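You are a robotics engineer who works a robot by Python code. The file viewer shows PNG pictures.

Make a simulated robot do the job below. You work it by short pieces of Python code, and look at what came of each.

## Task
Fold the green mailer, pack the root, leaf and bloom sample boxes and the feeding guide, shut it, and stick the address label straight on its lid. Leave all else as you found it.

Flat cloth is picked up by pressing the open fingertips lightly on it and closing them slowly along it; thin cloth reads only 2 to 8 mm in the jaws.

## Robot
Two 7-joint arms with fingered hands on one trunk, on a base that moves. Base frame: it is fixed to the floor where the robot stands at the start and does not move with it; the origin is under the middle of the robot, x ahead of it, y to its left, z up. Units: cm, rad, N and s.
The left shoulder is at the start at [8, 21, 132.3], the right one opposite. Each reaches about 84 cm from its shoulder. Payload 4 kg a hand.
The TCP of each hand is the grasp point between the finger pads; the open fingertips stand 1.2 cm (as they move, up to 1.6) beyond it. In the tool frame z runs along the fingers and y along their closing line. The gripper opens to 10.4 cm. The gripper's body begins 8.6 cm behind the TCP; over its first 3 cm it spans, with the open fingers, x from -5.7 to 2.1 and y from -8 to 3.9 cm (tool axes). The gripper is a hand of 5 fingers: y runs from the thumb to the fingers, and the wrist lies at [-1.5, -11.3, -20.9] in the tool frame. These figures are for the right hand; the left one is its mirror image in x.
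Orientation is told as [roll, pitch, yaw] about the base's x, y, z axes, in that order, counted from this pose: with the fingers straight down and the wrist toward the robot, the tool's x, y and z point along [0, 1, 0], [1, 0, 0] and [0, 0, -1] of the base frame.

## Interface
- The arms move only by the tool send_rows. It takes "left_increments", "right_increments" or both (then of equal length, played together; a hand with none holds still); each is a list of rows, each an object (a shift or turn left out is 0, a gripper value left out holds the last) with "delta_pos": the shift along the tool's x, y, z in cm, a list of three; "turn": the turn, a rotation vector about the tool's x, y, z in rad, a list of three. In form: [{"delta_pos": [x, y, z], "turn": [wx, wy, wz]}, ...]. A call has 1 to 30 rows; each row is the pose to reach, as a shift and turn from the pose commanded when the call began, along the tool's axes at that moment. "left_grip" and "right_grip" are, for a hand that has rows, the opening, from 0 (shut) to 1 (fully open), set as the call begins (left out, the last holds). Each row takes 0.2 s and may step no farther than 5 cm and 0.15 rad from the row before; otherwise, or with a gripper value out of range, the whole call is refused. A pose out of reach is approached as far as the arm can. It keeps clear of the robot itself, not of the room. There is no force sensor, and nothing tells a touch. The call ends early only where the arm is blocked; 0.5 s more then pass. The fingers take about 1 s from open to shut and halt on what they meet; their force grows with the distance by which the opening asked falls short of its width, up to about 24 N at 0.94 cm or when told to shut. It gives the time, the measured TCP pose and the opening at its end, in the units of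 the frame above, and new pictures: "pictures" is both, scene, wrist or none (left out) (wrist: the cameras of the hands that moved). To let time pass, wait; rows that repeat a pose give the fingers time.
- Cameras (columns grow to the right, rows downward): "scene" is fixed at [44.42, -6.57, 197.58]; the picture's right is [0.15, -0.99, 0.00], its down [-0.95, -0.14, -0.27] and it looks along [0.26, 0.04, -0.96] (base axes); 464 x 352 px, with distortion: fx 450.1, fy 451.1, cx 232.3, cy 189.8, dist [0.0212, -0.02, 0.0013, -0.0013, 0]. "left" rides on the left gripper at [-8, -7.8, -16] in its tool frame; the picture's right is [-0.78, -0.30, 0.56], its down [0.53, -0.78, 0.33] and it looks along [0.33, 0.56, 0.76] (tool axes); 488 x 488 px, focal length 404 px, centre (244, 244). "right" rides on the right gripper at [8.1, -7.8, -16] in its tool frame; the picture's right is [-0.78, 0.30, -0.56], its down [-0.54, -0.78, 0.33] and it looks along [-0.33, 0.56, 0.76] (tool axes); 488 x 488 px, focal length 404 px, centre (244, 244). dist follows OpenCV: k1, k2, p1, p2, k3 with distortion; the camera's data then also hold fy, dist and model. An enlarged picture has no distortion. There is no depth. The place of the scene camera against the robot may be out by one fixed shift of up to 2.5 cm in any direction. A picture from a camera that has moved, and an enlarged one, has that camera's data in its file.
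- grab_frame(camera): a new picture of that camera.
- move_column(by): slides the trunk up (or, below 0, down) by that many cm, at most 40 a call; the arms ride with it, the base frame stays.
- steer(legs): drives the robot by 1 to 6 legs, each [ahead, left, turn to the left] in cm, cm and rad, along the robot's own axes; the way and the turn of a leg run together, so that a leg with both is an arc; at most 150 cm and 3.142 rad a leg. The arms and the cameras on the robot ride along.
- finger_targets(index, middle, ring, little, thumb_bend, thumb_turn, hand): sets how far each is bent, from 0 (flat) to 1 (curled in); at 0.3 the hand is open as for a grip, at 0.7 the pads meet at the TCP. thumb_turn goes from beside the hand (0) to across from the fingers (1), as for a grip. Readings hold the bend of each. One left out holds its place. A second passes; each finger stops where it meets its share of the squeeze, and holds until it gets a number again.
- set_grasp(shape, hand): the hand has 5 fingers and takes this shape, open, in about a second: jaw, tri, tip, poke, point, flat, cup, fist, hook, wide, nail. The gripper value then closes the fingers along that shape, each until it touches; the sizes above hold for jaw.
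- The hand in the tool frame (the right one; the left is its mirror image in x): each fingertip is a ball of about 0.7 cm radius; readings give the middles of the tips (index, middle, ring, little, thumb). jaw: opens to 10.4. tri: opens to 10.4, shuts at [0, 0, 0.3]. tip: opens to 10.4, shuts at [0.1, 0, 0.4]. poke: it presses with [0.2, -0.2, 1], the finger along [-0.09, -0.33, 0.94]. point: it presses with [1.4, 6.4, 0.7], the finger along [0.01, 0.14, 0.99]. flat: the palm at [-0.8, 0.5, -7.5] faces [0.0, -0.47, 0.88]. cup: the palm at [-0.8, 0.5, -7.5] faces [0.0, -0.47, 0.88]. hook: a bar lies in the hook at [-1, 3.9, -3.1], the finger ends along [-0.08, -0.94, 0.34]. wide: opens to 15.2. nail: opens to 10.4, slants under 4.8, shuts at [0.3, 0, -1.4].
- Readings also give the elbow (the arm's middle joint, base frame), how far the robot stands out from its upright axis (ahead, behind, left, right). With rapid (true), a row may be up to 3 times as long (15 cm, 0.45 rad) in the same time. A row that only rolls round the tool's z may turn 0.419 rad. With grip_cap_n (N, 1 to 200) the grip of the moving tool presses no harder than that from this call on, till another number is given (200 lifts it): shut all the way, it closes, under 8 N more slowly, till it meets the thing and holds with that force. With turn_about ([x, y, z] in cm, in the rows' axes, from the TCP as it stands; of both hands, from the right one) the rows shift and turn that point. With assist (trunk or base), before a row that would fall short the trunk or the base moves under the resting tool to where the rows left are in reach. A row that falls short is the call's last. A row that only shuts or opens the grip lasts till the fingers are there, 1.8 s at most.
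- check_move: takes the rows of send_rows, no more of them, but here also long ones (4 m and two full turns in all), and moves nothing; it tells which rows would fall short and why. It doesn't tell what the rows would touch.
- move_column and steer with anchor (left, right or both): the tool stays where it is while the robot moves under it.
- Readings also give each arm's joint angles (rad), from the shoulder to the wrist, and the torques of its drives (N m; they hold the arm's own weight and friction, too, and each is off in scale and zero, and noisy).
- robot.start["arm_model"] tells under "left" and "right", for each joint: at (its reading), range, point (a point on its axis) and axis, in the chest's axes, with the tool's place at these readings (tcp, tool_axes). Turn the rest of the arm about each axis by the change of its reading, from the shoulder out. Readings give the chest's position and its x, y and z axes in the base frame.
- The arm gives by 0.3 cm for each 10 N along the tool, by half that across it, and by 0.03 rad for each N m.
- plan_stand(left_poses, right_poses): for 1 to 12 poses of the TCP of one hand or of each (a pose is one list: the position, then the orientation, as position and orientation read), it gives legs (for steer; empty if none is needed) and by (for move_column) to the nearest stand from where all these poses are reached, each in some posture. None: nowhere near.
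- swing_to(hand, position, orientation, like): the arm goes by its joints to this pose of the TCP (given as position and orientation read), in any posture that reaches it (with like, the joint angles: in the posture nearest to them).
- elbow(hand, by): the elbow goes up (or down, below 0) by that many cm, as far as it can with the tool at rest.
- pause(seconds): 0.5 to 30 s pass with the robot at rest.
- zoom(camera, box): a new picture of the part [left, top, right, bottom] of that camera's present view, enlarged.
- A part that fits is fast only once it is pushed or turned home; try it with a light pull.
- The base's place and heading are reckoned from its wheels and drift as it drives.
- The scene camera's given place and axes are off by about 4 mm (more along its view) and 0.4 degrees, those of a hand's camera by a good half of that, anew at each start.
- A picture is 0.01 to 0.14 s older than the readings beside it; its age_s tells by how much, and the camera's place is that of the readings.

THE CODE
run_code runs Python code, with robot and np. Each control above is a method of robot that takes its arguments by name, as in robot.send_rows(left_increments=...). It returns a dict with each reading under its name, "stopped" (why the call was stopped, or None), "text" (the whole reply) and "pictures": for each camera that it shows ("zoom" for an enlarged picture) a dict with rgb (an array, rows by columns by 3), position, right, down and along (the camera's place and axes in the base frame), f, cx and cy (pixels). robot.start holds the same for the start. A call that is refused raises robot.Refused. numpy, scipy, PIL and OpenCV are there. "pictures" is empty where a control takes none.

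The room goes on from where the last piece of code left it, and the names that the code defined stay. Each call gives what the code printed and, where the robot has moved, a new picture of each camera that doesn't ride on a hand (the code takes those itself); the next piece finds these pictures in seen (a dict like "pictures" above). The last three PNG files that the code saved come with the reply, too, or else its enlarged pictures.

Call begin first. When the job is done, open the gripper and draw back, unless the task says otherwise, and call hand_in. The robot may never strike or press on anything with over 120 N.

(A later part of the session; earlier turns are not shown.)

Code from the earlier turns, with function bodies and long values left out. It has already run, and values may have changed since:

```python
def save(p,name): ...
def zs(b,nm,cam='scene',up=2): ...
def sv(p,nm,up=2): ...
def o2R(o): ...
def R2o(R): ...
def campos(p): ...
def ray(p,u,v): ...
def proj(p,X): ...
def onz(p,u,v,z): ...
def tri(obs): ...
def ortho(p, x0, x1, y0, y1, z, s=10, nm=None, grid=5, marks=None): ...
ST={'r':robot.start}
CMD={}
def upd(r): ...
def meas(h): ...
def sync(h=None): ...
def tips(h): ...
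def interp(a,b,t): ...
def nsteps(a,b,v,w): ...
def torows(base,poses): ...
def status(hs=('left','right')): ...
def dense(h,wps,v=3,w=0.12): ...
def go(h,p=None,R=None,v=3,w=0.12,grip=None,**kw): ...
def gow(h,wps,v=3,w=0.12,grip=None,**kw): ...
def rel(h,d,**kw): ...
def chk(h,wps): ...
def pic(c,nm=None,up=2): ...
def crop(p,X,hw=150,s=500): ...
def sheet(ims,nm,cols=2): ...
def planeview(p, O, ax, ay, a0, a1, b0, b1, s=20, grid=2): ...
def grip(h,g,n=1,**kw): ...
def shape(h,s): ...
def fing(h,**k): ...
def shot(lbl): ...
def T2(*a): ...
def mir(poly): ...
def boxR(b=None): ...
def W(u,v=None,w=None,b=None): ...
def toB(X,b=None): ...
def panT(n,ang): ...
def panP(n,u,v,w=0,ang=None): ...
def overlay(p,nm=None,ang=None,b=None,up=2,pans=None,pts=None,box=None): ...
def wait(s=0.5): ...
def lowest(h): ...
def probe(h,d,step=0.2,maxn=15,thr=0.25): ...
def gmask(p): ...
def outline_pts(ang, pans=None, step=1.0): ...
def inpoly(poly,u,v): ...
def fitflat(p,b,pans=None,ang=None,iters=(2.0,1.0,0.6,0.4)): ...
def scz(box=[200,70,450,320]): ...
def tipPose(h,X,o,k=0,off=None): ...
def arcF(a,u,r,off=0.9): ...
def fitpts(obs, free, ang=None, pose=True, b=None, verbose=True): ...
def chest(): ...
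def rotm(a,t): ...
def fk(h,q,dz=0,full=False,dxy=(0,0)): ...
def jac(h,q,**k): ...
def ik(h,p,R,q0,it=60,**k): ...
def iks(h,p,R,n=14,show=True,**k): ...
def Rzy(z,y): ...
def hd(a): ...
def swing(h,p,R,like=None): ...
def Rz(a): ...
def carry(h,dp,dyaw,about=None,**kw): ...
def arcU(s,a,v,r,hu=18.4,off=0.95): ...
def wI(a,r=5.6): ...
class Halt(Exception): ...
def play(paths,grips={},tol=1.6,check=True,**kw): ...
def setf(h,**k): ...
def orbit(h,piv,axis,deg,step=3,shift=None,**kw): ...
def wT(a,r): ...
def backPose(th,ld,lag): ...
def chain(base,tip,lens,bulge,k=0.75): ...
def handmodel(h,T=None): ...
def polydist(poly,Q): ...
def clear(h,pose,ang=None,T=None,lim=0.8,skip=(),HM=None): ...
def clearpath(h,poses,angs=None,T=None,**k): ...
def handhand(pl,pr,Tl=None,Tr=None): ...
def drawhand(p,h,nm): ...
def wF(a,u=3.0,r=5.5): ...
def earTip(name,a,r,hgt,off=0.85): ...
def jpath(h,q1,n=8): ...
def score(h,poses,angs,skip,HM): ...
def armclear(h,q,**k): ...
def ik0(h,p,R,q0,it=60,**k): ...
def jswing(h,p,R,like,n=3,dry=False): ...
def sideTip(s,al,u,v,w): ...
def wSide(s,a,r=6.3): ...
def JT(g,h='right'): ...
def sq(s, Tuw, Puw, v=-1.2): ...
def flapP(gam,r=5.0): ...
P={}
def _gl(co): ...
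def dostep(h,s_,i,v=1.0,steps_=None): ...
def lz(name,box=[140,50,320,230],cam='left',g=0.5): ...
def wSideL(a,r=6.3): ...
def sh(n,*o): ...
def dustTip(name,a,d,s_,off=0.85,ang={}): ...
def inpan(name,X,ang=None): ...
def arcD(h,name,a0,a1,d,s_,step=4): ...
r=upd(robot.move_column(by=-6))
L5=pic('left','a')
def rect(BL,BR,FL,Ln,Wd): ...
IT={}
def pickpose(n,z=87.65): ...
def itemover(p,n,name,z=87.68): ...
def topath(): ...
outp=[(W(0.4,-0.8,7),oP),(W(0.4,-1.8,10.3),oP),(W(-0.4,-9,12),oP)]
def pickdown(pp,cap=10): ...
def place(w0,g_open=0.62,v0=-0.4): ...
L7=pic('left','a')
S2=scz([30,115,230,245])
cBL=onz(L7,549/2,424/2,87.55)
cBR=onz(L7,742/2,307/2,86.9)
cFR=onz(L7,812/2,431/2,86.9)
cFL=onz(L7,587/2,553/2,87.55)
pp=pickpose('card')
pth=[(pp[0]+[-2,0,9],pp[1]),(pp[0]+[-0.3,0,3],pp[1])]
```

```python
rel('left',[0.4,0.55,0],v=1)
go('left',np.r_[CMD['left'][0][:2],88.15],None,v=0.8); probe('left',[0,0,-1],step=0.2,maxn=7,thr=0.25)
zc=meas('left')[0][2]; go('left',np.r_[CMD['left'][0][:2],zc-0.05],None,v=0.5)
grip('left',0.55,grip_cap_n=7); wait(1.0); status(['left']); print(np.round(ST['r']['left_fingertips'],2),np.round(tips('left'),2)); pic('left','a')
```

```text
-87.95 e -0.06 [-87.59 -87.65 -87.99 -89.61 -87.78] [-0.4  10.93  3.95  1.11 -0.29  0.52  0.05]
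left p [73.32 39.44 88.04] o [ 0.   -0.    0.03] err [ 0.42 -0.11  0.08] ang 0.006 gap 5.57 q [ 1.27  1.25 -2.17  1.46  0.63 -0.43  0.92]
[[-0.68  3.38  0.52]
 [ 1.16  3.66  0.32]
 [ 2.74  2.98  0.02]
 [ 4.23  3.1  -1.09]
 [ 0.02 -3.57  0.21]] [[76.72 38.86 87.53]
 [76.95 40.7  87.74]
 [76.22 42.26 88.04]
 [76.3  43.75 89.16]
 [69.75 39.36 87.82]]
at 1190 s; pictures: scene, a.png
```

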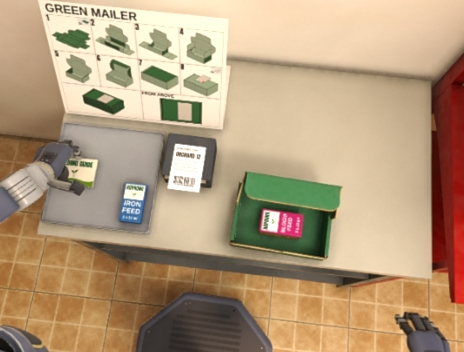

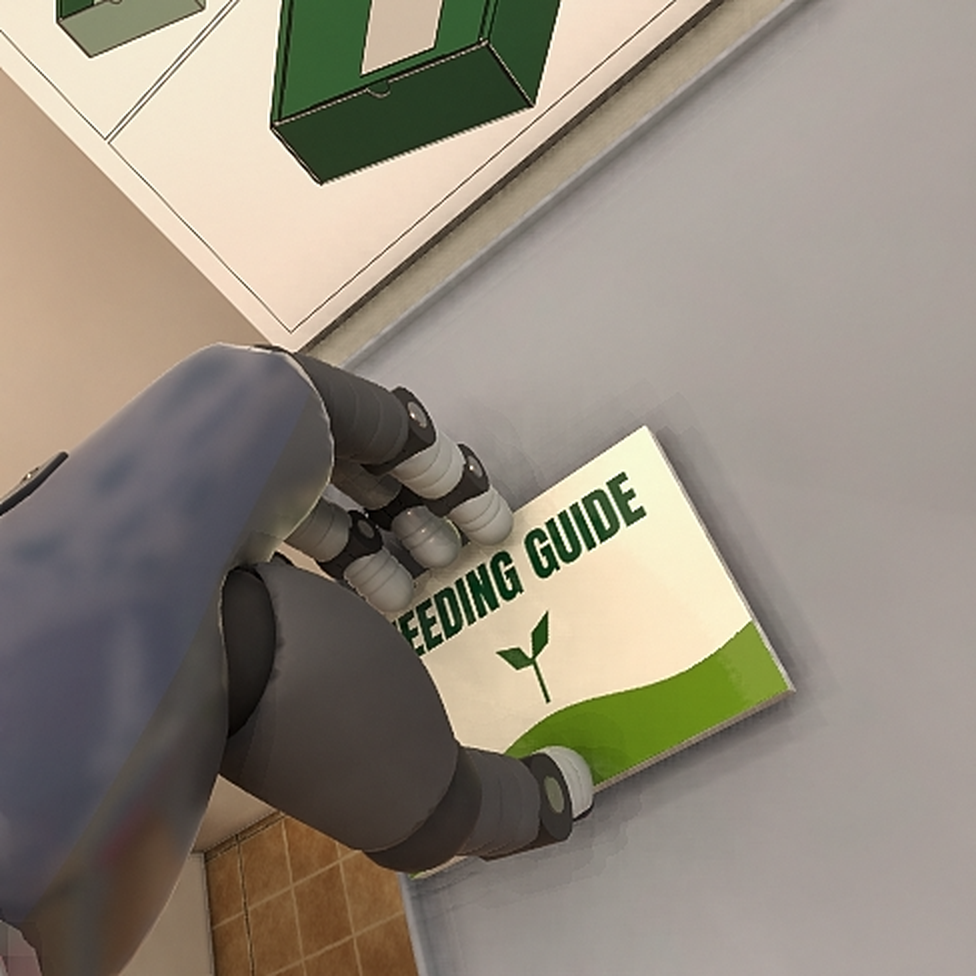

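```python
rel('left',[0,0,0.3],v=0.5); grip('left',0.83); wait(0.8)
go('left',np.r_[CMD['left'][0][:2],87.8],o2R([0,-0.02,IT['card'][1]]),v=0.5)
for zz in (87.6,87.45,87.3):
    go('left',np.r_[CMD['left'][0][:2],zz],None,v=0.5); wait(0.5); print(zz,meas('left')[0],np.round(tips('left')[:,2],2),ST['r']['left_joint torques'])
pic('left','a')
```

```text
87.6 [73.06 39.46 87.39] [87.06 87.07 87.52 88.89 87.02] [-0.03, 10.24, 3.27, 1.95, -0.2, 0.58, -0.07]
87.45 [73.06 39.46 87.42] [87.09 87.1  87.56 88.93 86.97] [-0.18, 9.5, 2.92, 1.49, -0.14, 0.3, 0.01]
87.3 [73.12 39.44 87.4 ] [87.09 87.07 87.56 88.93 86.98] [-0.58, 9.06, 2.19, 0.47, -0.1, 0.26, -0.03]
at 1199 s; pictures: scene, a.png
```

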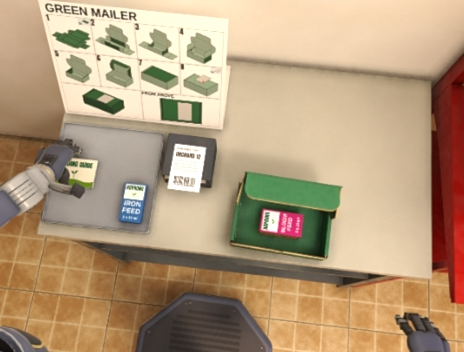

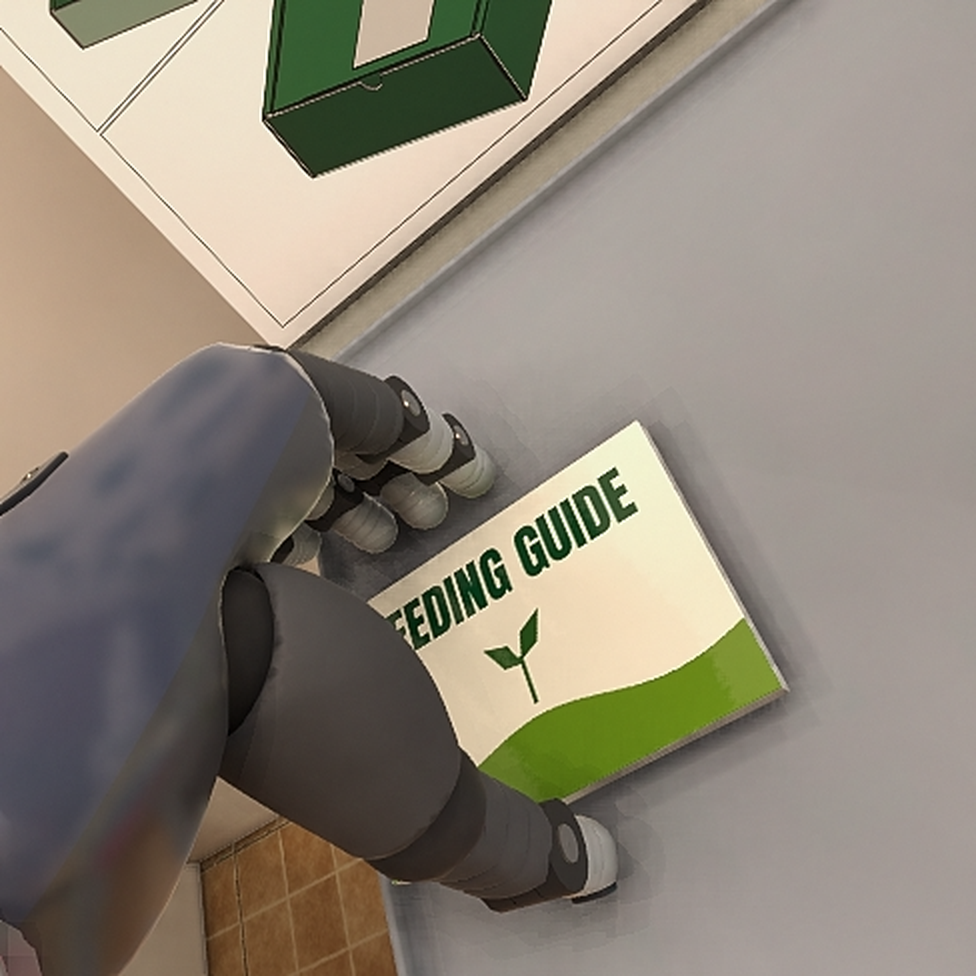

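```python
go('left',np.r_[CMD['left'][0][:2],87.42],None,v=0.5)
grip('left',0.55,grip_cap_n=7); wait(1.0); status(['left']); print(np.round(ST['r']['left_fingertips'],2),np.round(tips('left')[:,2],2)); pic('left','a')
rel('left',[0,0,1.2],v=0.3); wait(0.5); status(['left']); print(np.round(ST['r']['left_fingertips'],2)); pic('left','b')
```

```text
left p [73.09 39.31 87.55] o [ 0.   -0.01  0.02] err [ 0.19 -0.24  0.13] ang 0.009 gap 7.06 q [ 1.28  1.22 -2.17  1.45  0.6  -0.41  0.91]
[[-0.66  3.97  0.56]
 [ 1.14  4.1   0.38]
 [ 2.65  3.7  -0.01]
 [ 4.24  3.51 -1.03]
 [ 0.01 -4.39  0.36]] [87.04 87.23 87.61 88.63 87.13]
left p [72.98 39.52 88.45] o [-0.   -0.02  0.03] err [ 0.08 -0.03 -0.17] ang 0.004 gap 5.6 q [ 1.3   1.24 -2.16  1.48  0.61 -0.43  0.91]
[[-0.58  3.64  0.43]
 [ 1.08  3.48  0.45]
 [ 2.69  3.44 -0.01]
 [ 4.3   3.81 -1.18]
 [-0.04 -3.54  0.26]]
at 1207 s; pictures: scene, a.png, b.png
```

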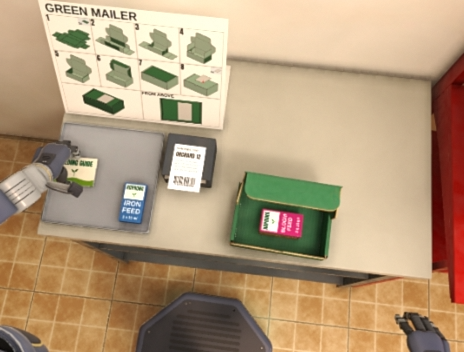

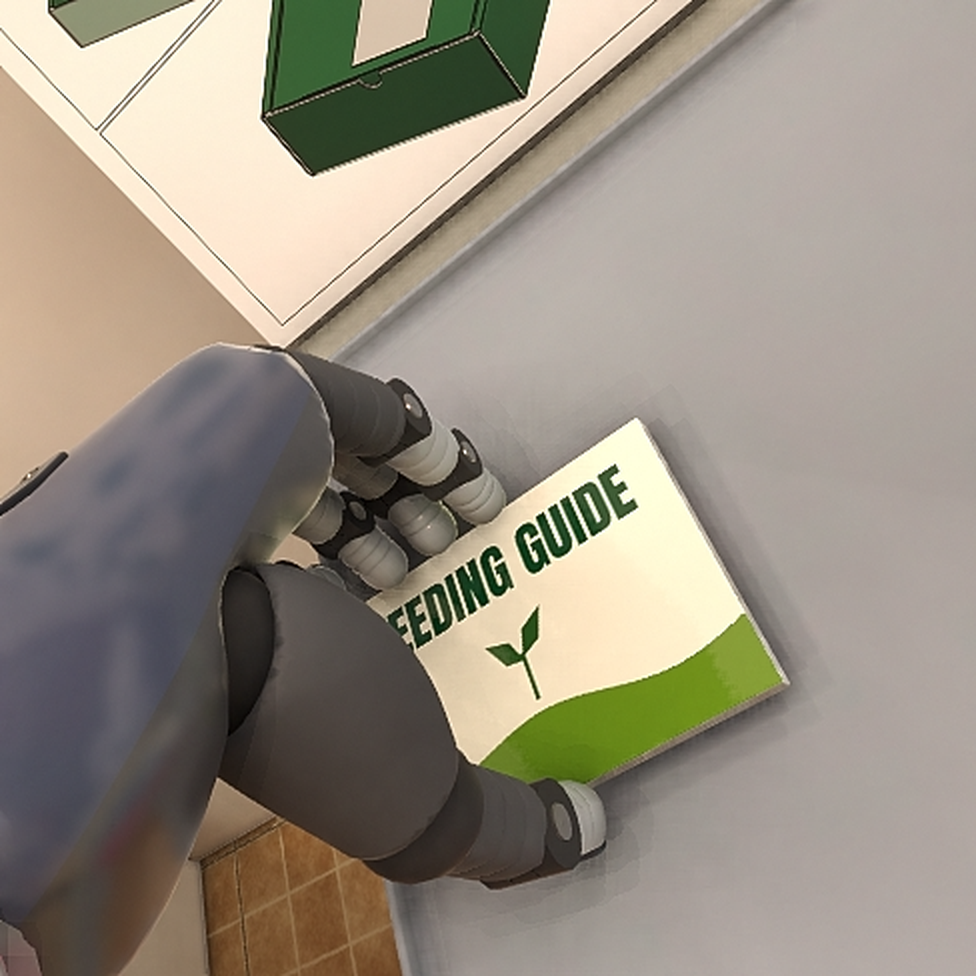

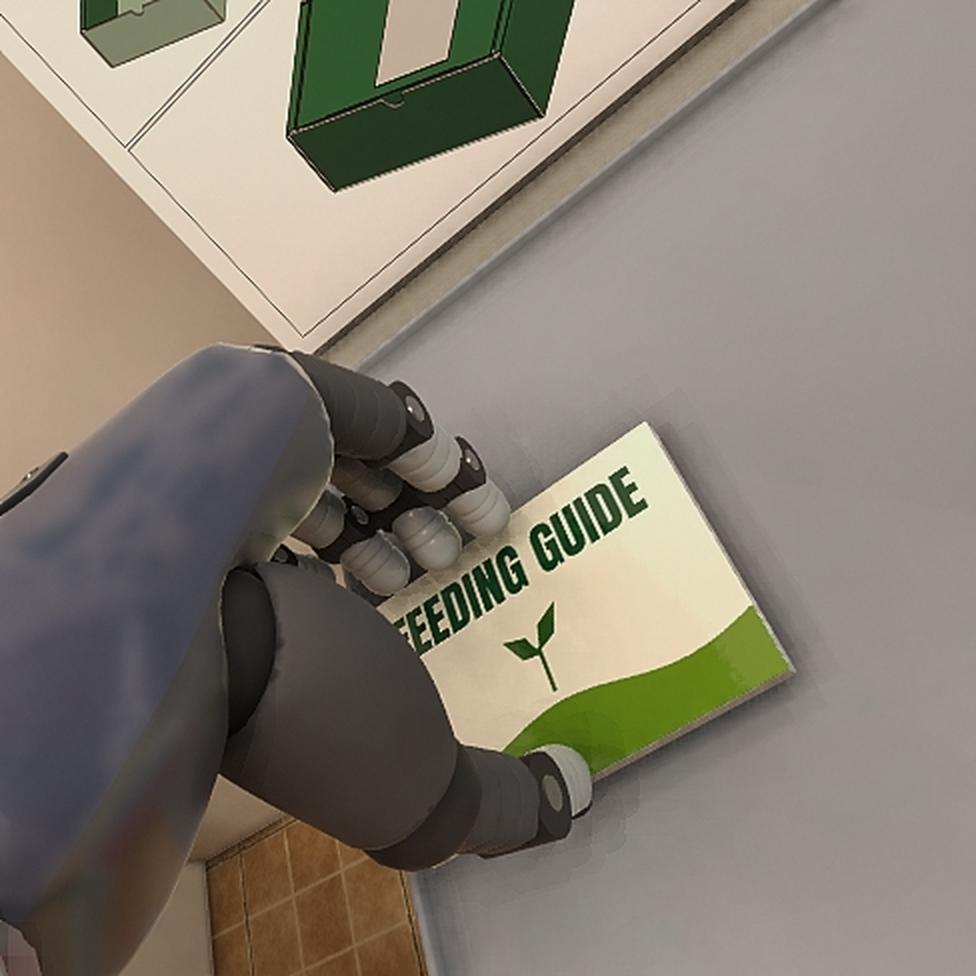

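```python
rel('left',[0,0,4],v=1.5)
R_=o2R([0,-0.75,0.35]); pth=[(np.array([64,50,97.]),o2R([0,-0.3,0.2])),(np.array([62,56,92.]),R_)]
t_=chk('left',pth); print(t_[:300]); clearpath('left',dense('left',pth,1),lim=3)
gow('left',pth,v=2.5); wait(0.5); L8=pic('left','a'); status(['left']); print(proj(L8,np.array([[68.9,44.5,87],[69.5,34.5,86.6]])))
```

```text
every row is in reach
left fingertips at the last pose, as now bent (base frame): [[65.2, 56.3, 94.1], [64.5, 57.9, 94.0], [63.8, 59.3, 94.4], [62.6, 60.6, 95.4], [59.9, 55.0, 89.2]]
  left clear: thumb3-tray 2.3@0, index3-tray 2.4@0, middle3-tray 2.4@0, ring3-tray 2.7@0
left p [62.4  55.88 91.99] o [ 0.   -0.75  0.35] err [ 0.4  -0.12 -0.01] ang 0.004 gap 5.72 q [ 1.86  1.18 -2.55  1.37 -1.59 -0.83  2.92]
[[561.54 238.95]
 [958.32 106.56]]
at 1214 s; pictures: scene, a.png
```

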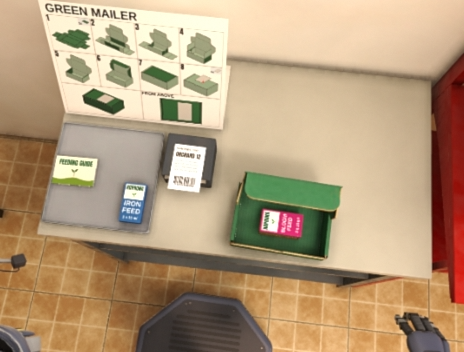

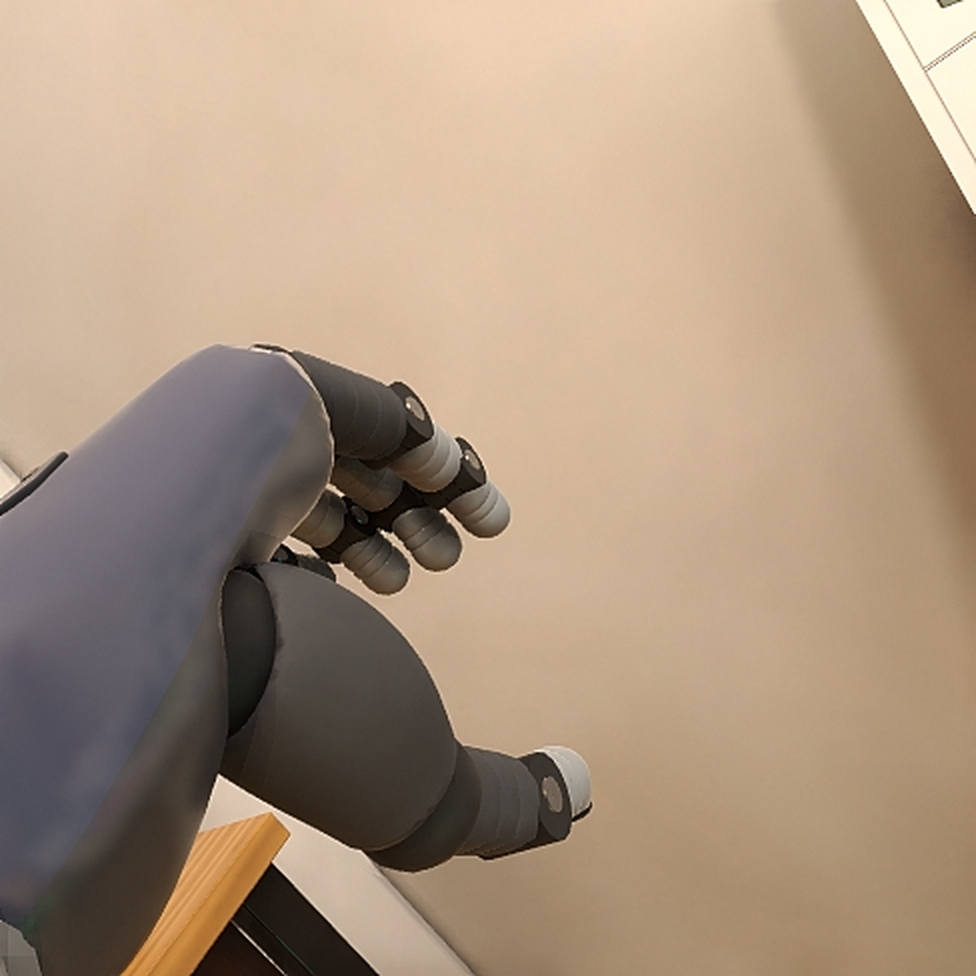

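```python
R_=o2R([0,-0.55,-0.45]); pth=[(np.array([64,53,92.]),R_)]
t_=chk('left',pth); print(t_[:300]); clearpath('left',dense('left',pth,1),lim=3)
gow('left',pth,v=2.5); wait(0.5); L8=pic('left','a'); status(['left']); uv=proj(L8,np.array([[68.9,44.5,87],[69.5,34.5,86.6],[76.2,44.5,87]])); print(uv)
c_=uv.mean(0); lz('z',[int(c_[0]-70),int(c_[1]-70),int(c_[0]+70),int(c_[1]+70)],'left',1.0)
```

```text
left hand would fall short: row 1, 2 (row 1: joint 1, 3, 7 at its end (1 is at the shoulder); short by 1.3 cm and 0.332 rad; another posture of the arm reaches the last pose; with assist the robot looks for a place from which the rows are in reach)
left fingertips at the last pose, as now bent (base
  left clear: ok
Traceback (most recent call last):
  File "code193", line 3, in <module>
    gow('left',pth,v=2.5); wait(0.5); L8=pic('left','a'); status(['left']); uv=proj(L8,np.array([[68.9,44.5,87],[69.5,34.5,86.6],[76.2,44.5,87]])); print(uv)
    ~~~^^^^^^^^^^^^^^^^^^
  File "code6", line 57, in gow
    return play({h:dense(h,wps,v,w)},{h:grip},**kw)
  File "code53", line 12, in play
    if 'every row is in reach' not in t or 'would fall short' in t: raise Halt('CHECK: '+t[:500])
                                                                    ^^^^^^^^^^^^^^^^^^^^^^^^^^^^^
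Halt: CHECK: left hand would fall short: row 2, 3, 4, 5, 6, 7 (row 2: joint 1, 3, 7 at its end (1 is at the shoulder); short by 0.4 cm and 0.14 rad; another posture of the arm reaches the last pose; with assist the robot looks for a place from which the rows are in reach)
left fingertips at the last pose, as now bent (base frame): [[66.9, 50.9, 93.5], [67.6, 52.5, 93.4], [68.2, 54.0, 93.8], [68.4, 55.6, 94.9], [61.6, 54.1, 89.8]]
at 1216 s; pictures: scene
```

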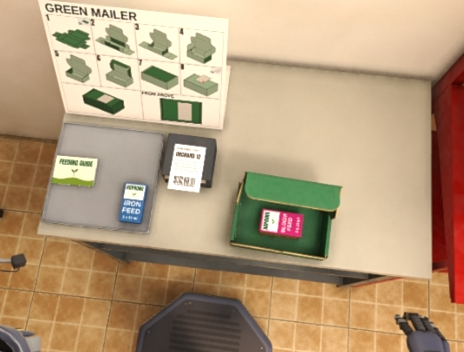

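```python
gow('left',[(np.array([64,50,97.]),o2R([0,-0.3,0.2])),(np.array([64,42,101.]),o2R([0,0.1,0.0]))],v=2.5); status(['left']); print(ST['r']['left_elbow'])
r=upd(robot.elbow(hand='left',by=-30)); print(r['left_elbow']); status(['left'])
print(chk('left',[(np.array([64,52,93.]),R_)])[:300])
```

```text
Traceback (most recent call last):
  File "code194", line 1, in <module>
    gow('left',[(np.array([64,50,97.]),o2R([0,-0.3,0.2])),(np.array([64,42,101.]),o2R([0,0.1,0.0]))],v=2.5); status(['left']); print(ST['r']['left_elbow'])
    ~~~^^^^^^^^^^^^^^^^^^^^^^^^^^^^^^^^^^^^^^^^^^^^^^^^^^^^^^^^^^^^^^^^^^^^^^^^^^^^^^^^^^^^^^^^^^^^^^^^^^^^
  File "code6", line 57, in gow
    return play({h:dense(h,wps,v,w)},{h:grip},**kw)
  File "code53", line 12, in play
    if 'every row is in reach' not in t or 'would fall short' in t: raise Halt('CHECK: '+t[:500])
                                                                    ^^^^^^^^^^^^^^^^^^^^^^^^^^^^^
Halt: CHECK: left hand would fall short: row 6 (row 6: the arm would meet the robot's body; short by 0.6 cm and 0.035 rad; another posture of the arm reaches the last pose; with assist the robot looks for a place from which the rows are in reach)
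left fingertips at the last pose, as now bent (base frame): [[67.7, 41.3, 100.2], [67.6, 43.0, 100.2], [67.8, 44.6, 100.6], [68.1, 46.2, 101.7], [60.6, 41.9, 101.0]]
at 1219 s; pictures: scene
```

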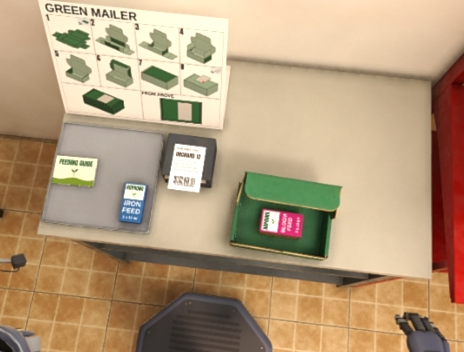

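```python
print('cabinet corner if on z=86/90:',onz(L8,275/2,815/2,86),campos(L8),ray(L8,275/2,815/2) if True else '')
print(T2((L5,542,878),(L7,553,908)),onz(L5,542/2,878/2,0),onz(L5,497/2,893/2,0))
for p_,o_,lk in (([60,44,104],[0,-0.1,0.0],[0.9,0.3,-0.3,1.9,0.3,-1.3,-0.3]),([62,54,98],[0,-0.5,0.3],[0.6,0.4,-0.3,1.6,0.3,-0.8,0.0]),([62,50,100],[0,-0.5,-0.2],[0.6,0.4,-0.3,1.6,0.6,-1.0,-0.6])):
    jswing('left',p_,o2R(o_),lk,dry=True)
    q,e,m=ik0('left',np.array(p_,float),o2R(o_),lk); print(np.round([fk('left',x)[0] for x in jpath('left',q,6)]).tolist())
print(ST['r']['left_elbow'])
```

```text
cabinet corner if on z=86/90: [66.25 79.31 86.  ] [49.54 42.78 98.53] (array([49.54, 42.78, 98.53]), array([ 0.4 ,  0.87, -0.3 ]))
(array([68.72, 91.09, 16.59]), [0.01, 0.01]) [ 71.87 101.24   0.  ] [ 71.45 109.79   0.  ]
target q [ 1.12  0.18 -0.15  2.03  0.62 -1.69 -0.72] err 0.00 margin 0.32 elbow [ 33.34  26.75 104.29]
  left clear: ok
  arm [{}, {}, {}, {}, {}] minz 99.8
  hands (67.0, 'cam', 'cam')
[[72.0, 59.0, 104.0], [73.0, 61.0, 110.0], [70.0, 60.0, 109.0], [67.0, 56.0, 105.0], [64.0, 49.0, 104.0], [60.0, 44.0, 104.0]]
target q [ 1.05  0.02  0.14  1.71  0.95 -1.05 -1.09] err 0.00 margin 0.81 elbow [ 31.74  22.26 104.14]
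  left clear: ok
  arm [{}, {}, {}, {}, {}] minz 98.0
  hands (72.4, 'cam', 'cam')
[[72.0, 60.0, 102.0], [74.0, 62.0, 105.0], [74.0, 61.0, 103.0], [72.0, 57.0, 100.0], [68.0, 54.0, 99.0], [62.0, 54.0, 98.0]]
target q [ 1.16  0.22  0.11  1.57  1.11 -1.57 -1.33] err 0.00 margin 0.43 elbow [ 34.26  27.84 104.48]
  left clear: ok
  arm [{}, {}, {}, {}, {}] minz 96.6
  hands (75.3, 'cam', 'cam')
[[70.0, 64.0, 103.0], [68.0, 69.0, 105.0], [65.0, 67.0, 101.0], [64.0, 59.0, 97.0], [64.0, 53.0, 97.0], [62.0, 50.0, 100.0]]
[23.38, 50.39, 123.95]
at 1219 s; pictures: none, as the robot has not moved
```

```python
jswing('left',[60,44,104],o2R([0,-0.1,0.0]),[0.9,0.3,-0.3,1.9,0.3,-1.3,-0.3],n=4); status(['left'])
R_=o2R([0,-0.55,-0.45]); pth=[(np.array([64,53,93.]),R_)]
t_=chk('left',pth); print(t_[:300]); clearpath('left',dense('left',pth,1),lim=3)
gow('left',pth,v=2.5); wait(0.5); L8=pic('left','a'); status(['left']); uv=proj(L8,np.array([[68.9,44.5,87],[69.5,34.5,86.6],[76.2,44.5,87]])); print(uv)
c_=uv.mean(0); lz('z',[int(c_[0]-70),int(c_[1]-70),int(c_[0]+70),int(c_[1]+70)],'left',1.0)
```

```text
target q [ 1.12  0.18 -0.15  2.03  0.62 -1.69 -0.72] err 0.00 margin 0.32 elbow [ 33.34  26.75 104.29]
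  left clear: ok
  arm [{}, {}, {}, {}, {}] minz 99.8
  hands (67.0, 'cam', 'cam')
left p [ 59.88  43.94 103.91] o [ 0.01 -0.1   0.  ] err [-0.12 -0.06 -0.09] ang 0.006 gap 5.72 q [ 1.13  0.16 -0.15  2.04  0.63 -1.68 -0.74]
every row is in reach
left fingertips at the last pose, as now bent (base frame): [[66.7, 51.0, 94.5], [67.4, 52.6, 94.5], [67.9, 54.1, 94.9], [68.2, 55.7, 96.0], [61.4, 54.3, 90.9]]
  left clear: ok
left p [64.04 52.85 92.73] o [ 0.   -0.55 -0.45] err [ 0.04 -0.15 -0.27] ang 0.005 gap 5.72 q [ 1.25  0.47 -0.02  0.97  1.2  -1.62 -1.74]
[[371.38 254.24]
 [468.98 156.04]
 [318.79 233.91]]
at 1231 s; pictures: scene, a.png, z.png
```

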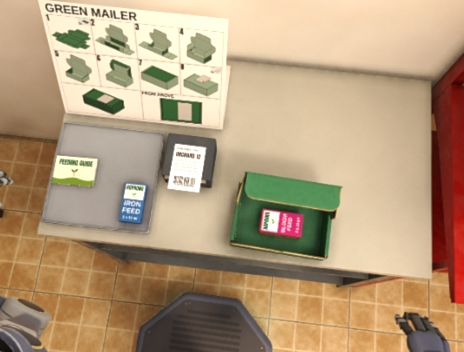

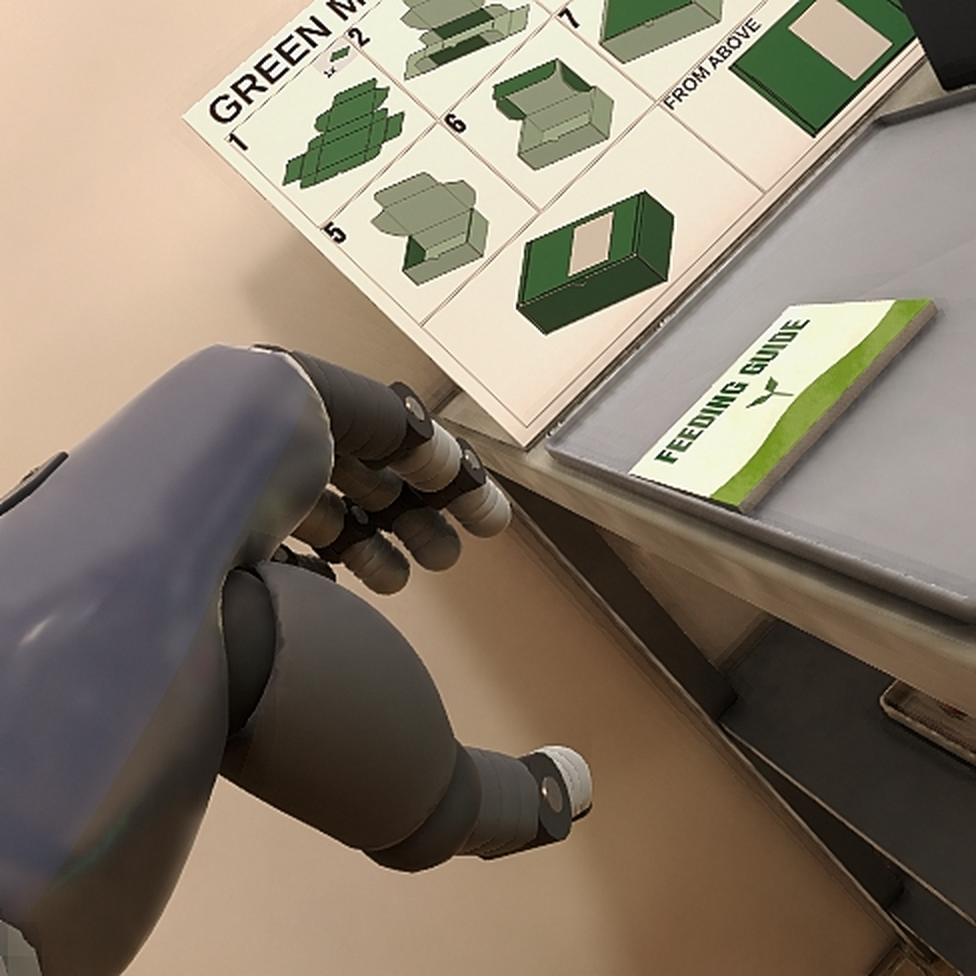

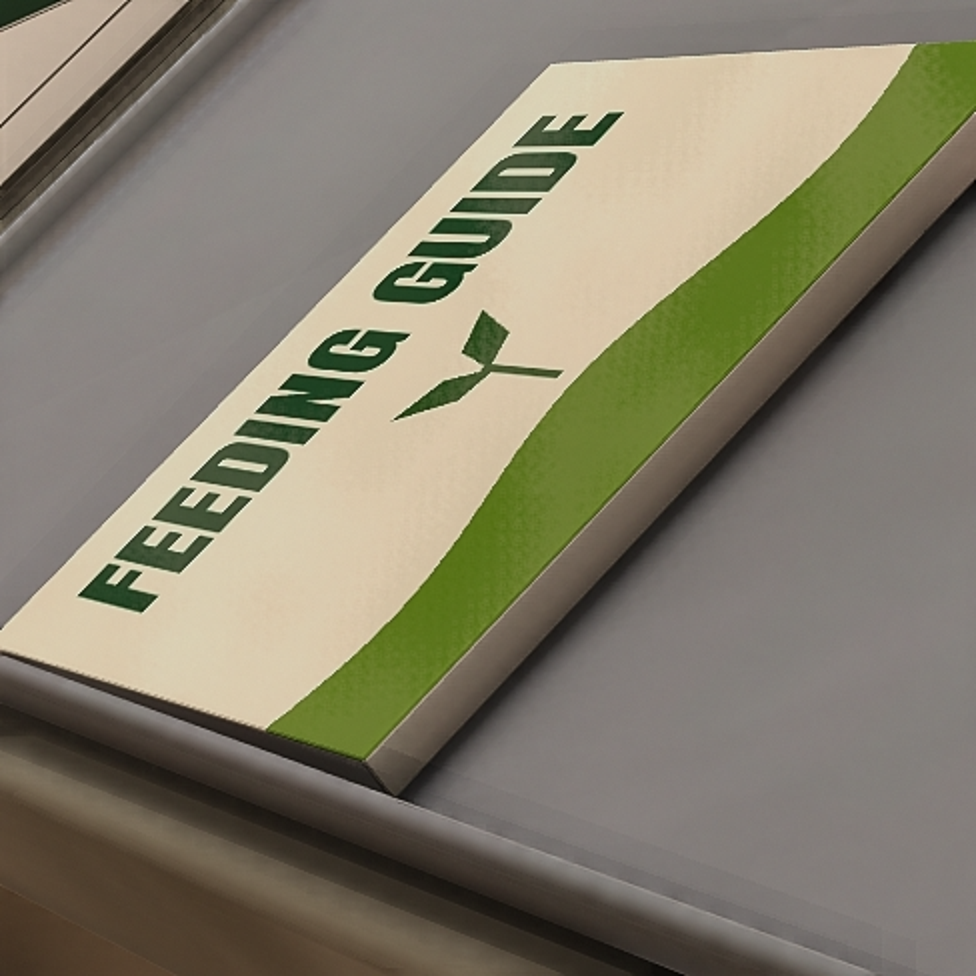

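```python
zz_=robot.zoom(camera='left',box=[int(c_[0]-70),int(c_[1]-70),int(c_[0]+70),int(c_[1]+70)])['pictures']['zoom']
Xt=onz(zz_,365/2,760/2,86.8); o_,d_=ray(zz_,398/2,796/2); t_=np.dot((Xt-o_)[:2],d_[:2])/np.dot(d_[:2],d_[:2]); print(Xt,o_+t_*d_)
go('left',[62,46,100],o2R([0,0,0.0]),v=2.5)
ims=[]
for shp in ('nail','tip'):
    shape('left',shp)
    for g_ in (0.8,0.7,0.4):
        grip('left',g_); wait(0.8); print(shp,g_,ST['r']['left_finger_gap'],np.round(ST['r']['left_fingertips'],2).tolist(),ST['r']['left_bend'])
        if shp=='nail' and g_ in(0.7,0.4): pic('left','n%d'%(g_*10))
```

```text
[69.55 44.39 86.8 ] [69.54 44.35 86.25]
nail 0.8 8.02 [[-0.02, 4.93, 0.39], [0.93, -0.34, -4.68], [2.58, -0.69, -5.48], [3.54, -0.77, -6.21], [0.03, -4.87, 0.33]] [0.38, 0.93, 0.95, 0.96, 0.4, 0.99]
nail 0.7 7.41 [[0.03, 4.41, 0.35], [0.93, -0.34, -4.68], [2.58, -0.69, -5.48], [3.71, -0.81, -6.27], [-0.1, -4.5, 0.33]] [0.41, 0.93, 0.95, 0.96, 0.41, 1.0]
nail 0.4 4.06 [[-0.05, 2.82, -1.28], [0.93, -0.34, -4.68], [2.58, -0.69, -5.48], [3.71, -0.81, -6.27], [-0.1, -2.87, -1.36]] [0.64, 0.93, 0.95, 0.96, 0.42, 1.0]
tip 0.8 8.55 [[0.03, 4.96, 0.36], [0.93, -0.34, -4.68], [2.58, -0.69, -5.48], [3.64, -0.82, -6.24], [-0.08, -4.84, 0.28]] [0.37, 0.93, 0.95, 0.96, 0.37, 0.99]
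tip 0.7 7.23 [[0.0, 4.28, 0.43], [0.9, -0.38, -4.78], [2.58, -0.69, -5.48], [3.64, -0.82, -6.24], [-0.02, -4.44, 0.28]] [0.41, 0.93, 0.95, 0.96, 0.43, 1.0]
tip 0.4 4.1 [[0.06, 2.73, 0.49], [0.94, -0.36, -4.72], [2.58, -0.69, -5.48], [3.59, -0.86, -6.13], [-0.07, -2.86, 0.39]] [0.54, 0.93, 0.95, 0.96, 0.54, 1.0]
at 1252 s; pictures: scene, n7.png, n4.png
```

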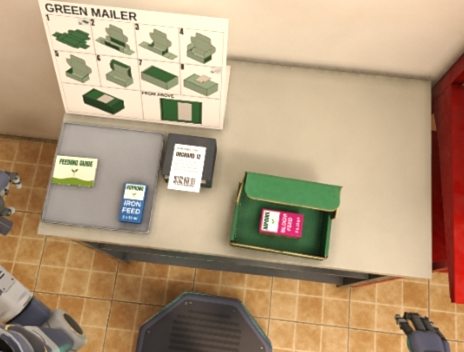

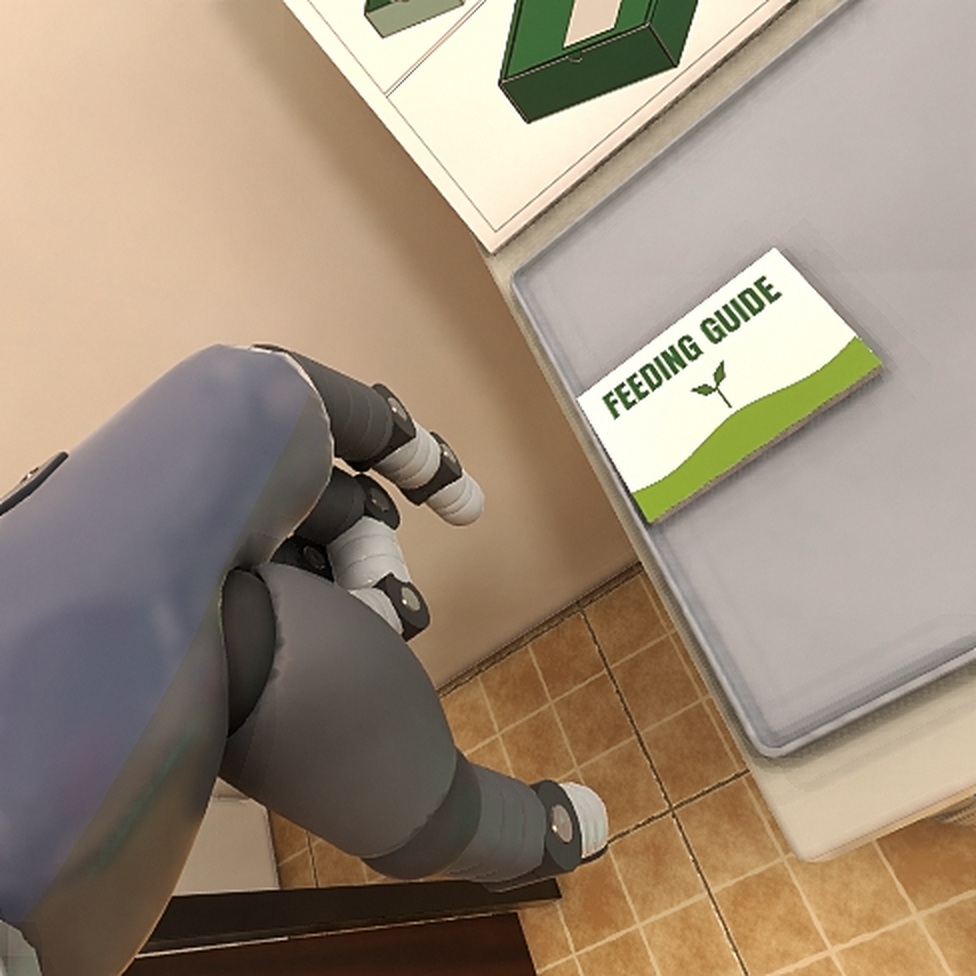

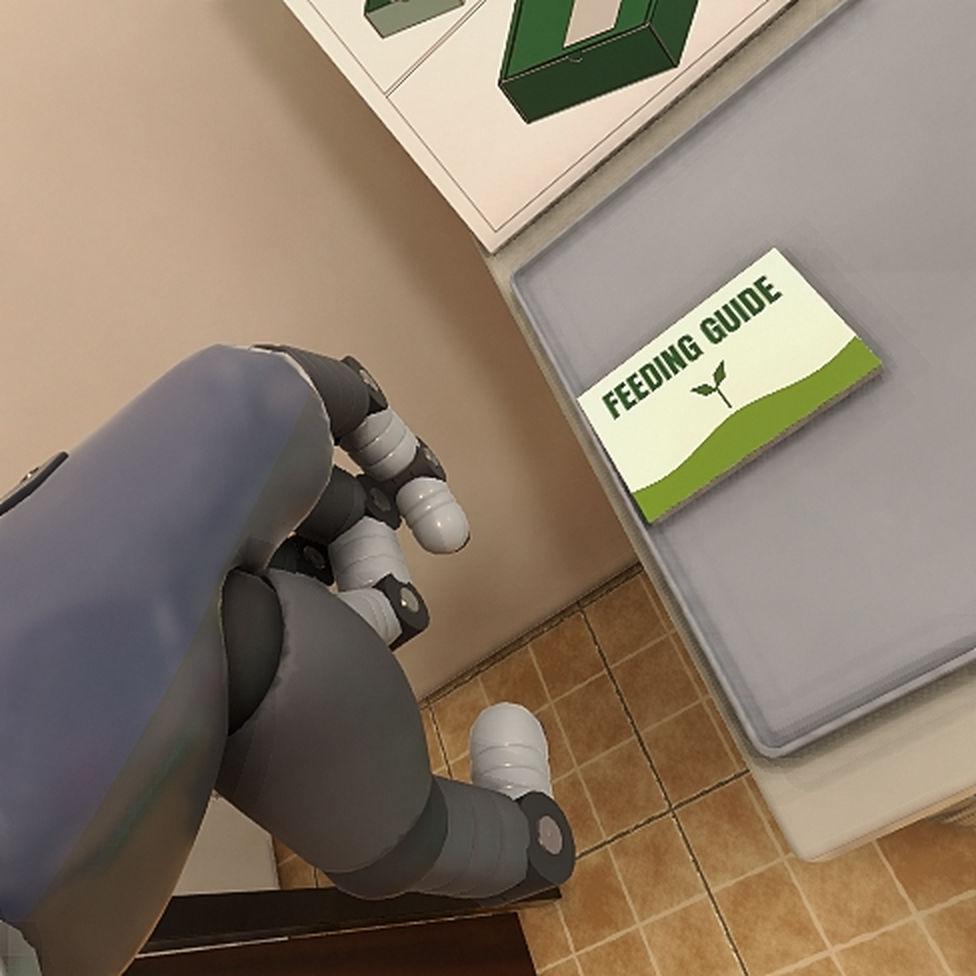

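```python
Pa=P['left']; Cs=np.array([onz(Pa,x/2,y/2,86.8) for x,y in [(778,248),(881,363),(648,521),(578,398)]]); print(np.round(Cs,2),Cs.mean(0))
cc=Cs.mean(0); ya=np.radians(1.5); Rk=o2R([0,0,ya])
grip('left',0.82,grip_cap_n=6)
gow('left',[(np.r_[cc[:2]+[-3,1],97],Rk),(np.r_[cc[:2],89.5],Rk)],v=2); wait(0.5); print(meas('left')[0],tips('left')[[0,4]])
Pa=pic('left',''); Cs2=np.array([onz(Pa,x/2,y/2,86.8) for x,y in [(640,430),(785,690)]]); 
overlay(Pa,'a',pans=[],pts=list(Cs)+[np.r_[t[:2],86.8] for t in tips('left')[[0,4]]])
```

```text
[[76.92 34.45 86.8 ]
 [69.79 34.19 86.8 ]
 [69.31 44.54 86.8 ]
 [76.51 44.85 86.8 ]] [73.13 39.51 86.8 ]
[73.04 39.47 89.35] [[78.06 39.65 88.96]
 [67.91 39.31 89.08]]
at 1259 s; pictures: scene, a.png
```

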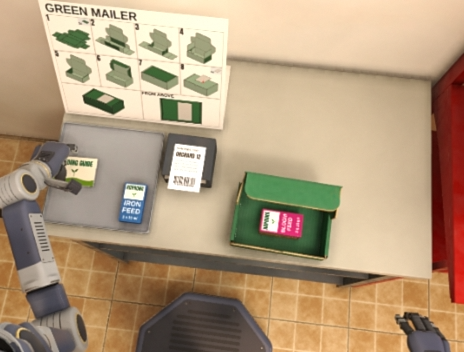

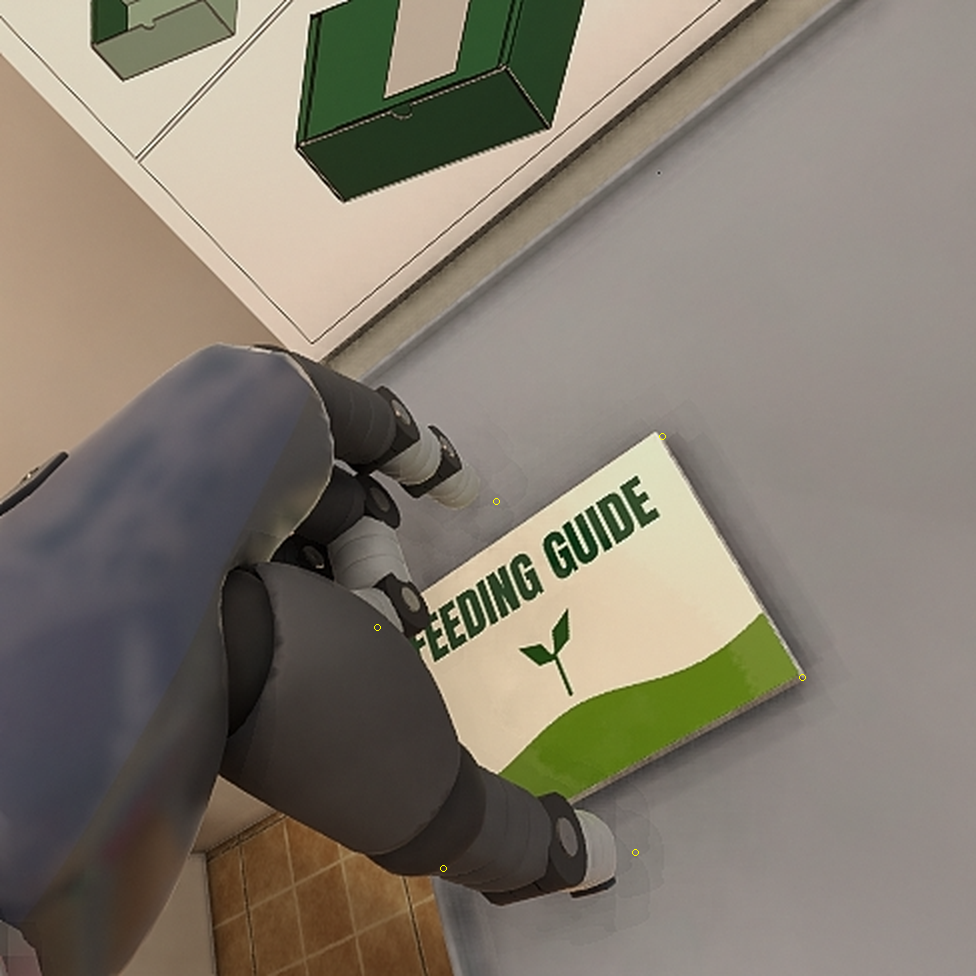

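```python
Rk=o2R([0,-0.015,ya])
def rep(n): print(n,np.round(meas('left')[0],2),ST['r']['left_finger_gap'],np.round(tips('left')[[0,4]],2).tolist(),np.round(np.array(ST['r']['left_fingertips'])[[0,4]],2).tolist(),ST['r']['left_joint torques'][1::2])
go('left',np.r_[cc[:2]+[0.1,0],87.9],Rk,v=0.6); grip('left',0.76); wait(0.8); rep('above')
for zz in (87.6,87.4,87.25): go('left',np.r_[CMD['left'][0][:2],zz],None,v=0.5); wait(0.5); rep(zz)
grip('left',0.55,grip_cap_n=6); wait(1.5); rep('closed')
go('left',np.r_[CMD['left'][0][:2],87.05],None,v=0.5); wait(0.5); rep('pressed'); pic('left','a')
```

```text
above [73.24 39.39 87.86] 8.25 [[77.86, 39.54, 87.51], [68.51, 39.3, 87.54]] [[0.03, 4.62, 0.41], [0.03, -4.73, 0.25]] [8.21, 6.39, 0.82]
87.6 [73.2  39.58 87.76] 8.25 [[77.82, 39.73, 87.42], [68.47, 39.49, 87.44]] [[0.03, 4.62, 0.41], [0.03, -4.73, 0.25]] [7.78, 6.25, 0.8]
87.4 [73.07 39.49 87.43] 7.86 [[77.69, 39.63, 87.08], [68.31, 39.48, 87.13]] [[0.03, 4.62, 0.41], [0.1, -4.76, 0.24]] [6.67, 5.5, 0.68]
87.25 [73.18 39.46 87.5 ] 8.25 [[77.8, 39.62, 87.13], [68.42, 39.43, 87.22]] [[0.03, 4.62, 0.41], [0.1, -4.76, 0.24]] [5.79, 4.34, 0.44]
closed [73.25 39.5  87.56] 7.39 [[77.23, 39.57, 87.08], [68.85, 39.38, 87.23]] [[-0.04, 3.98, 0.52], [0.0, -4.4, 0.29]] [5.98, 4.06, 0.57]
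pressed [73.24 39.54 87.55] 7.39 [[77.28, 39.69, 87.09], [68.84, 39.42, 87.22]] [[0.04, 4.04, 0.5], [0.0, -4.4, 0.29]] [5.22, 3.11, 0.39]
at 1272 s; pictures: scene, a.png
```

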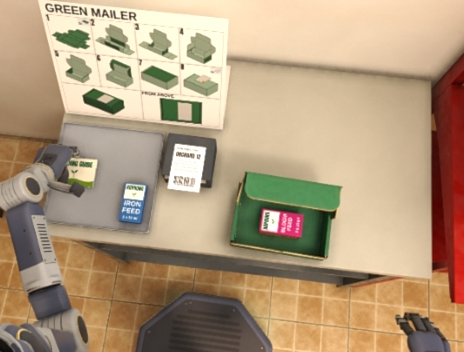

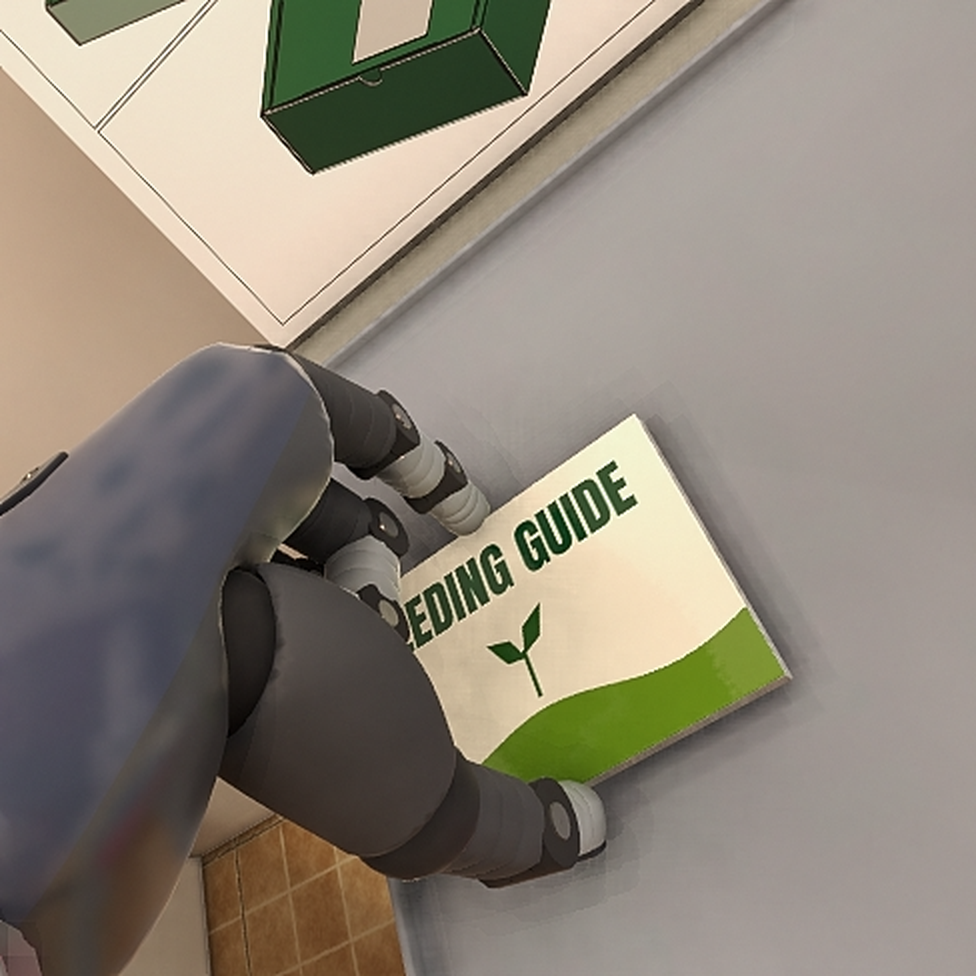

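```python
go('left',np.r_[CMD['left'][0][:2],87.0],o2R([0,-0.04,ya]),v=0.5); wait(0.5); rep('pitched'); print(R2o(meas('left')[1]))
go('left',np.r_[CMD['left'][0][:2],87.3],None,v=0.5); rep('eased')
rel('left',[0,0,0.9],v=0.9); wait(0.5); rep('lifted'); pic('left','a')
```

```text
pitched [73.13 39.48 87.61] 7.18 [[77.12, 39.57, 87.34], [68.68, 39.36, 87.28]] [[-0.01, 3.98, 0.39], [-0.01, -4.46, 0.2]] [4.68, 2.82, 0.54]
[-0.   -0.03  0.02]
eased [73.11 39.45 87.6 ] 7.18 [[77.1, 39.54, 87.33], [68.82, 39.37, 87.2]] [[-0.01, 3.98, 0.39], [0.03, -4.3, 0.28]] [5.71, 4.16, 0.55]
lifted [73.26 39.58 88.12] 7.17 [[77.25, 39.67, 87.88], [68.89, 39.58, 87.65]] [[-0.01, 3.98, 0.39], [0.11, -4.38, 0.3]] [7.89, 6.23, 0.94]
at 1277 s; pictures: scene, a.png
```

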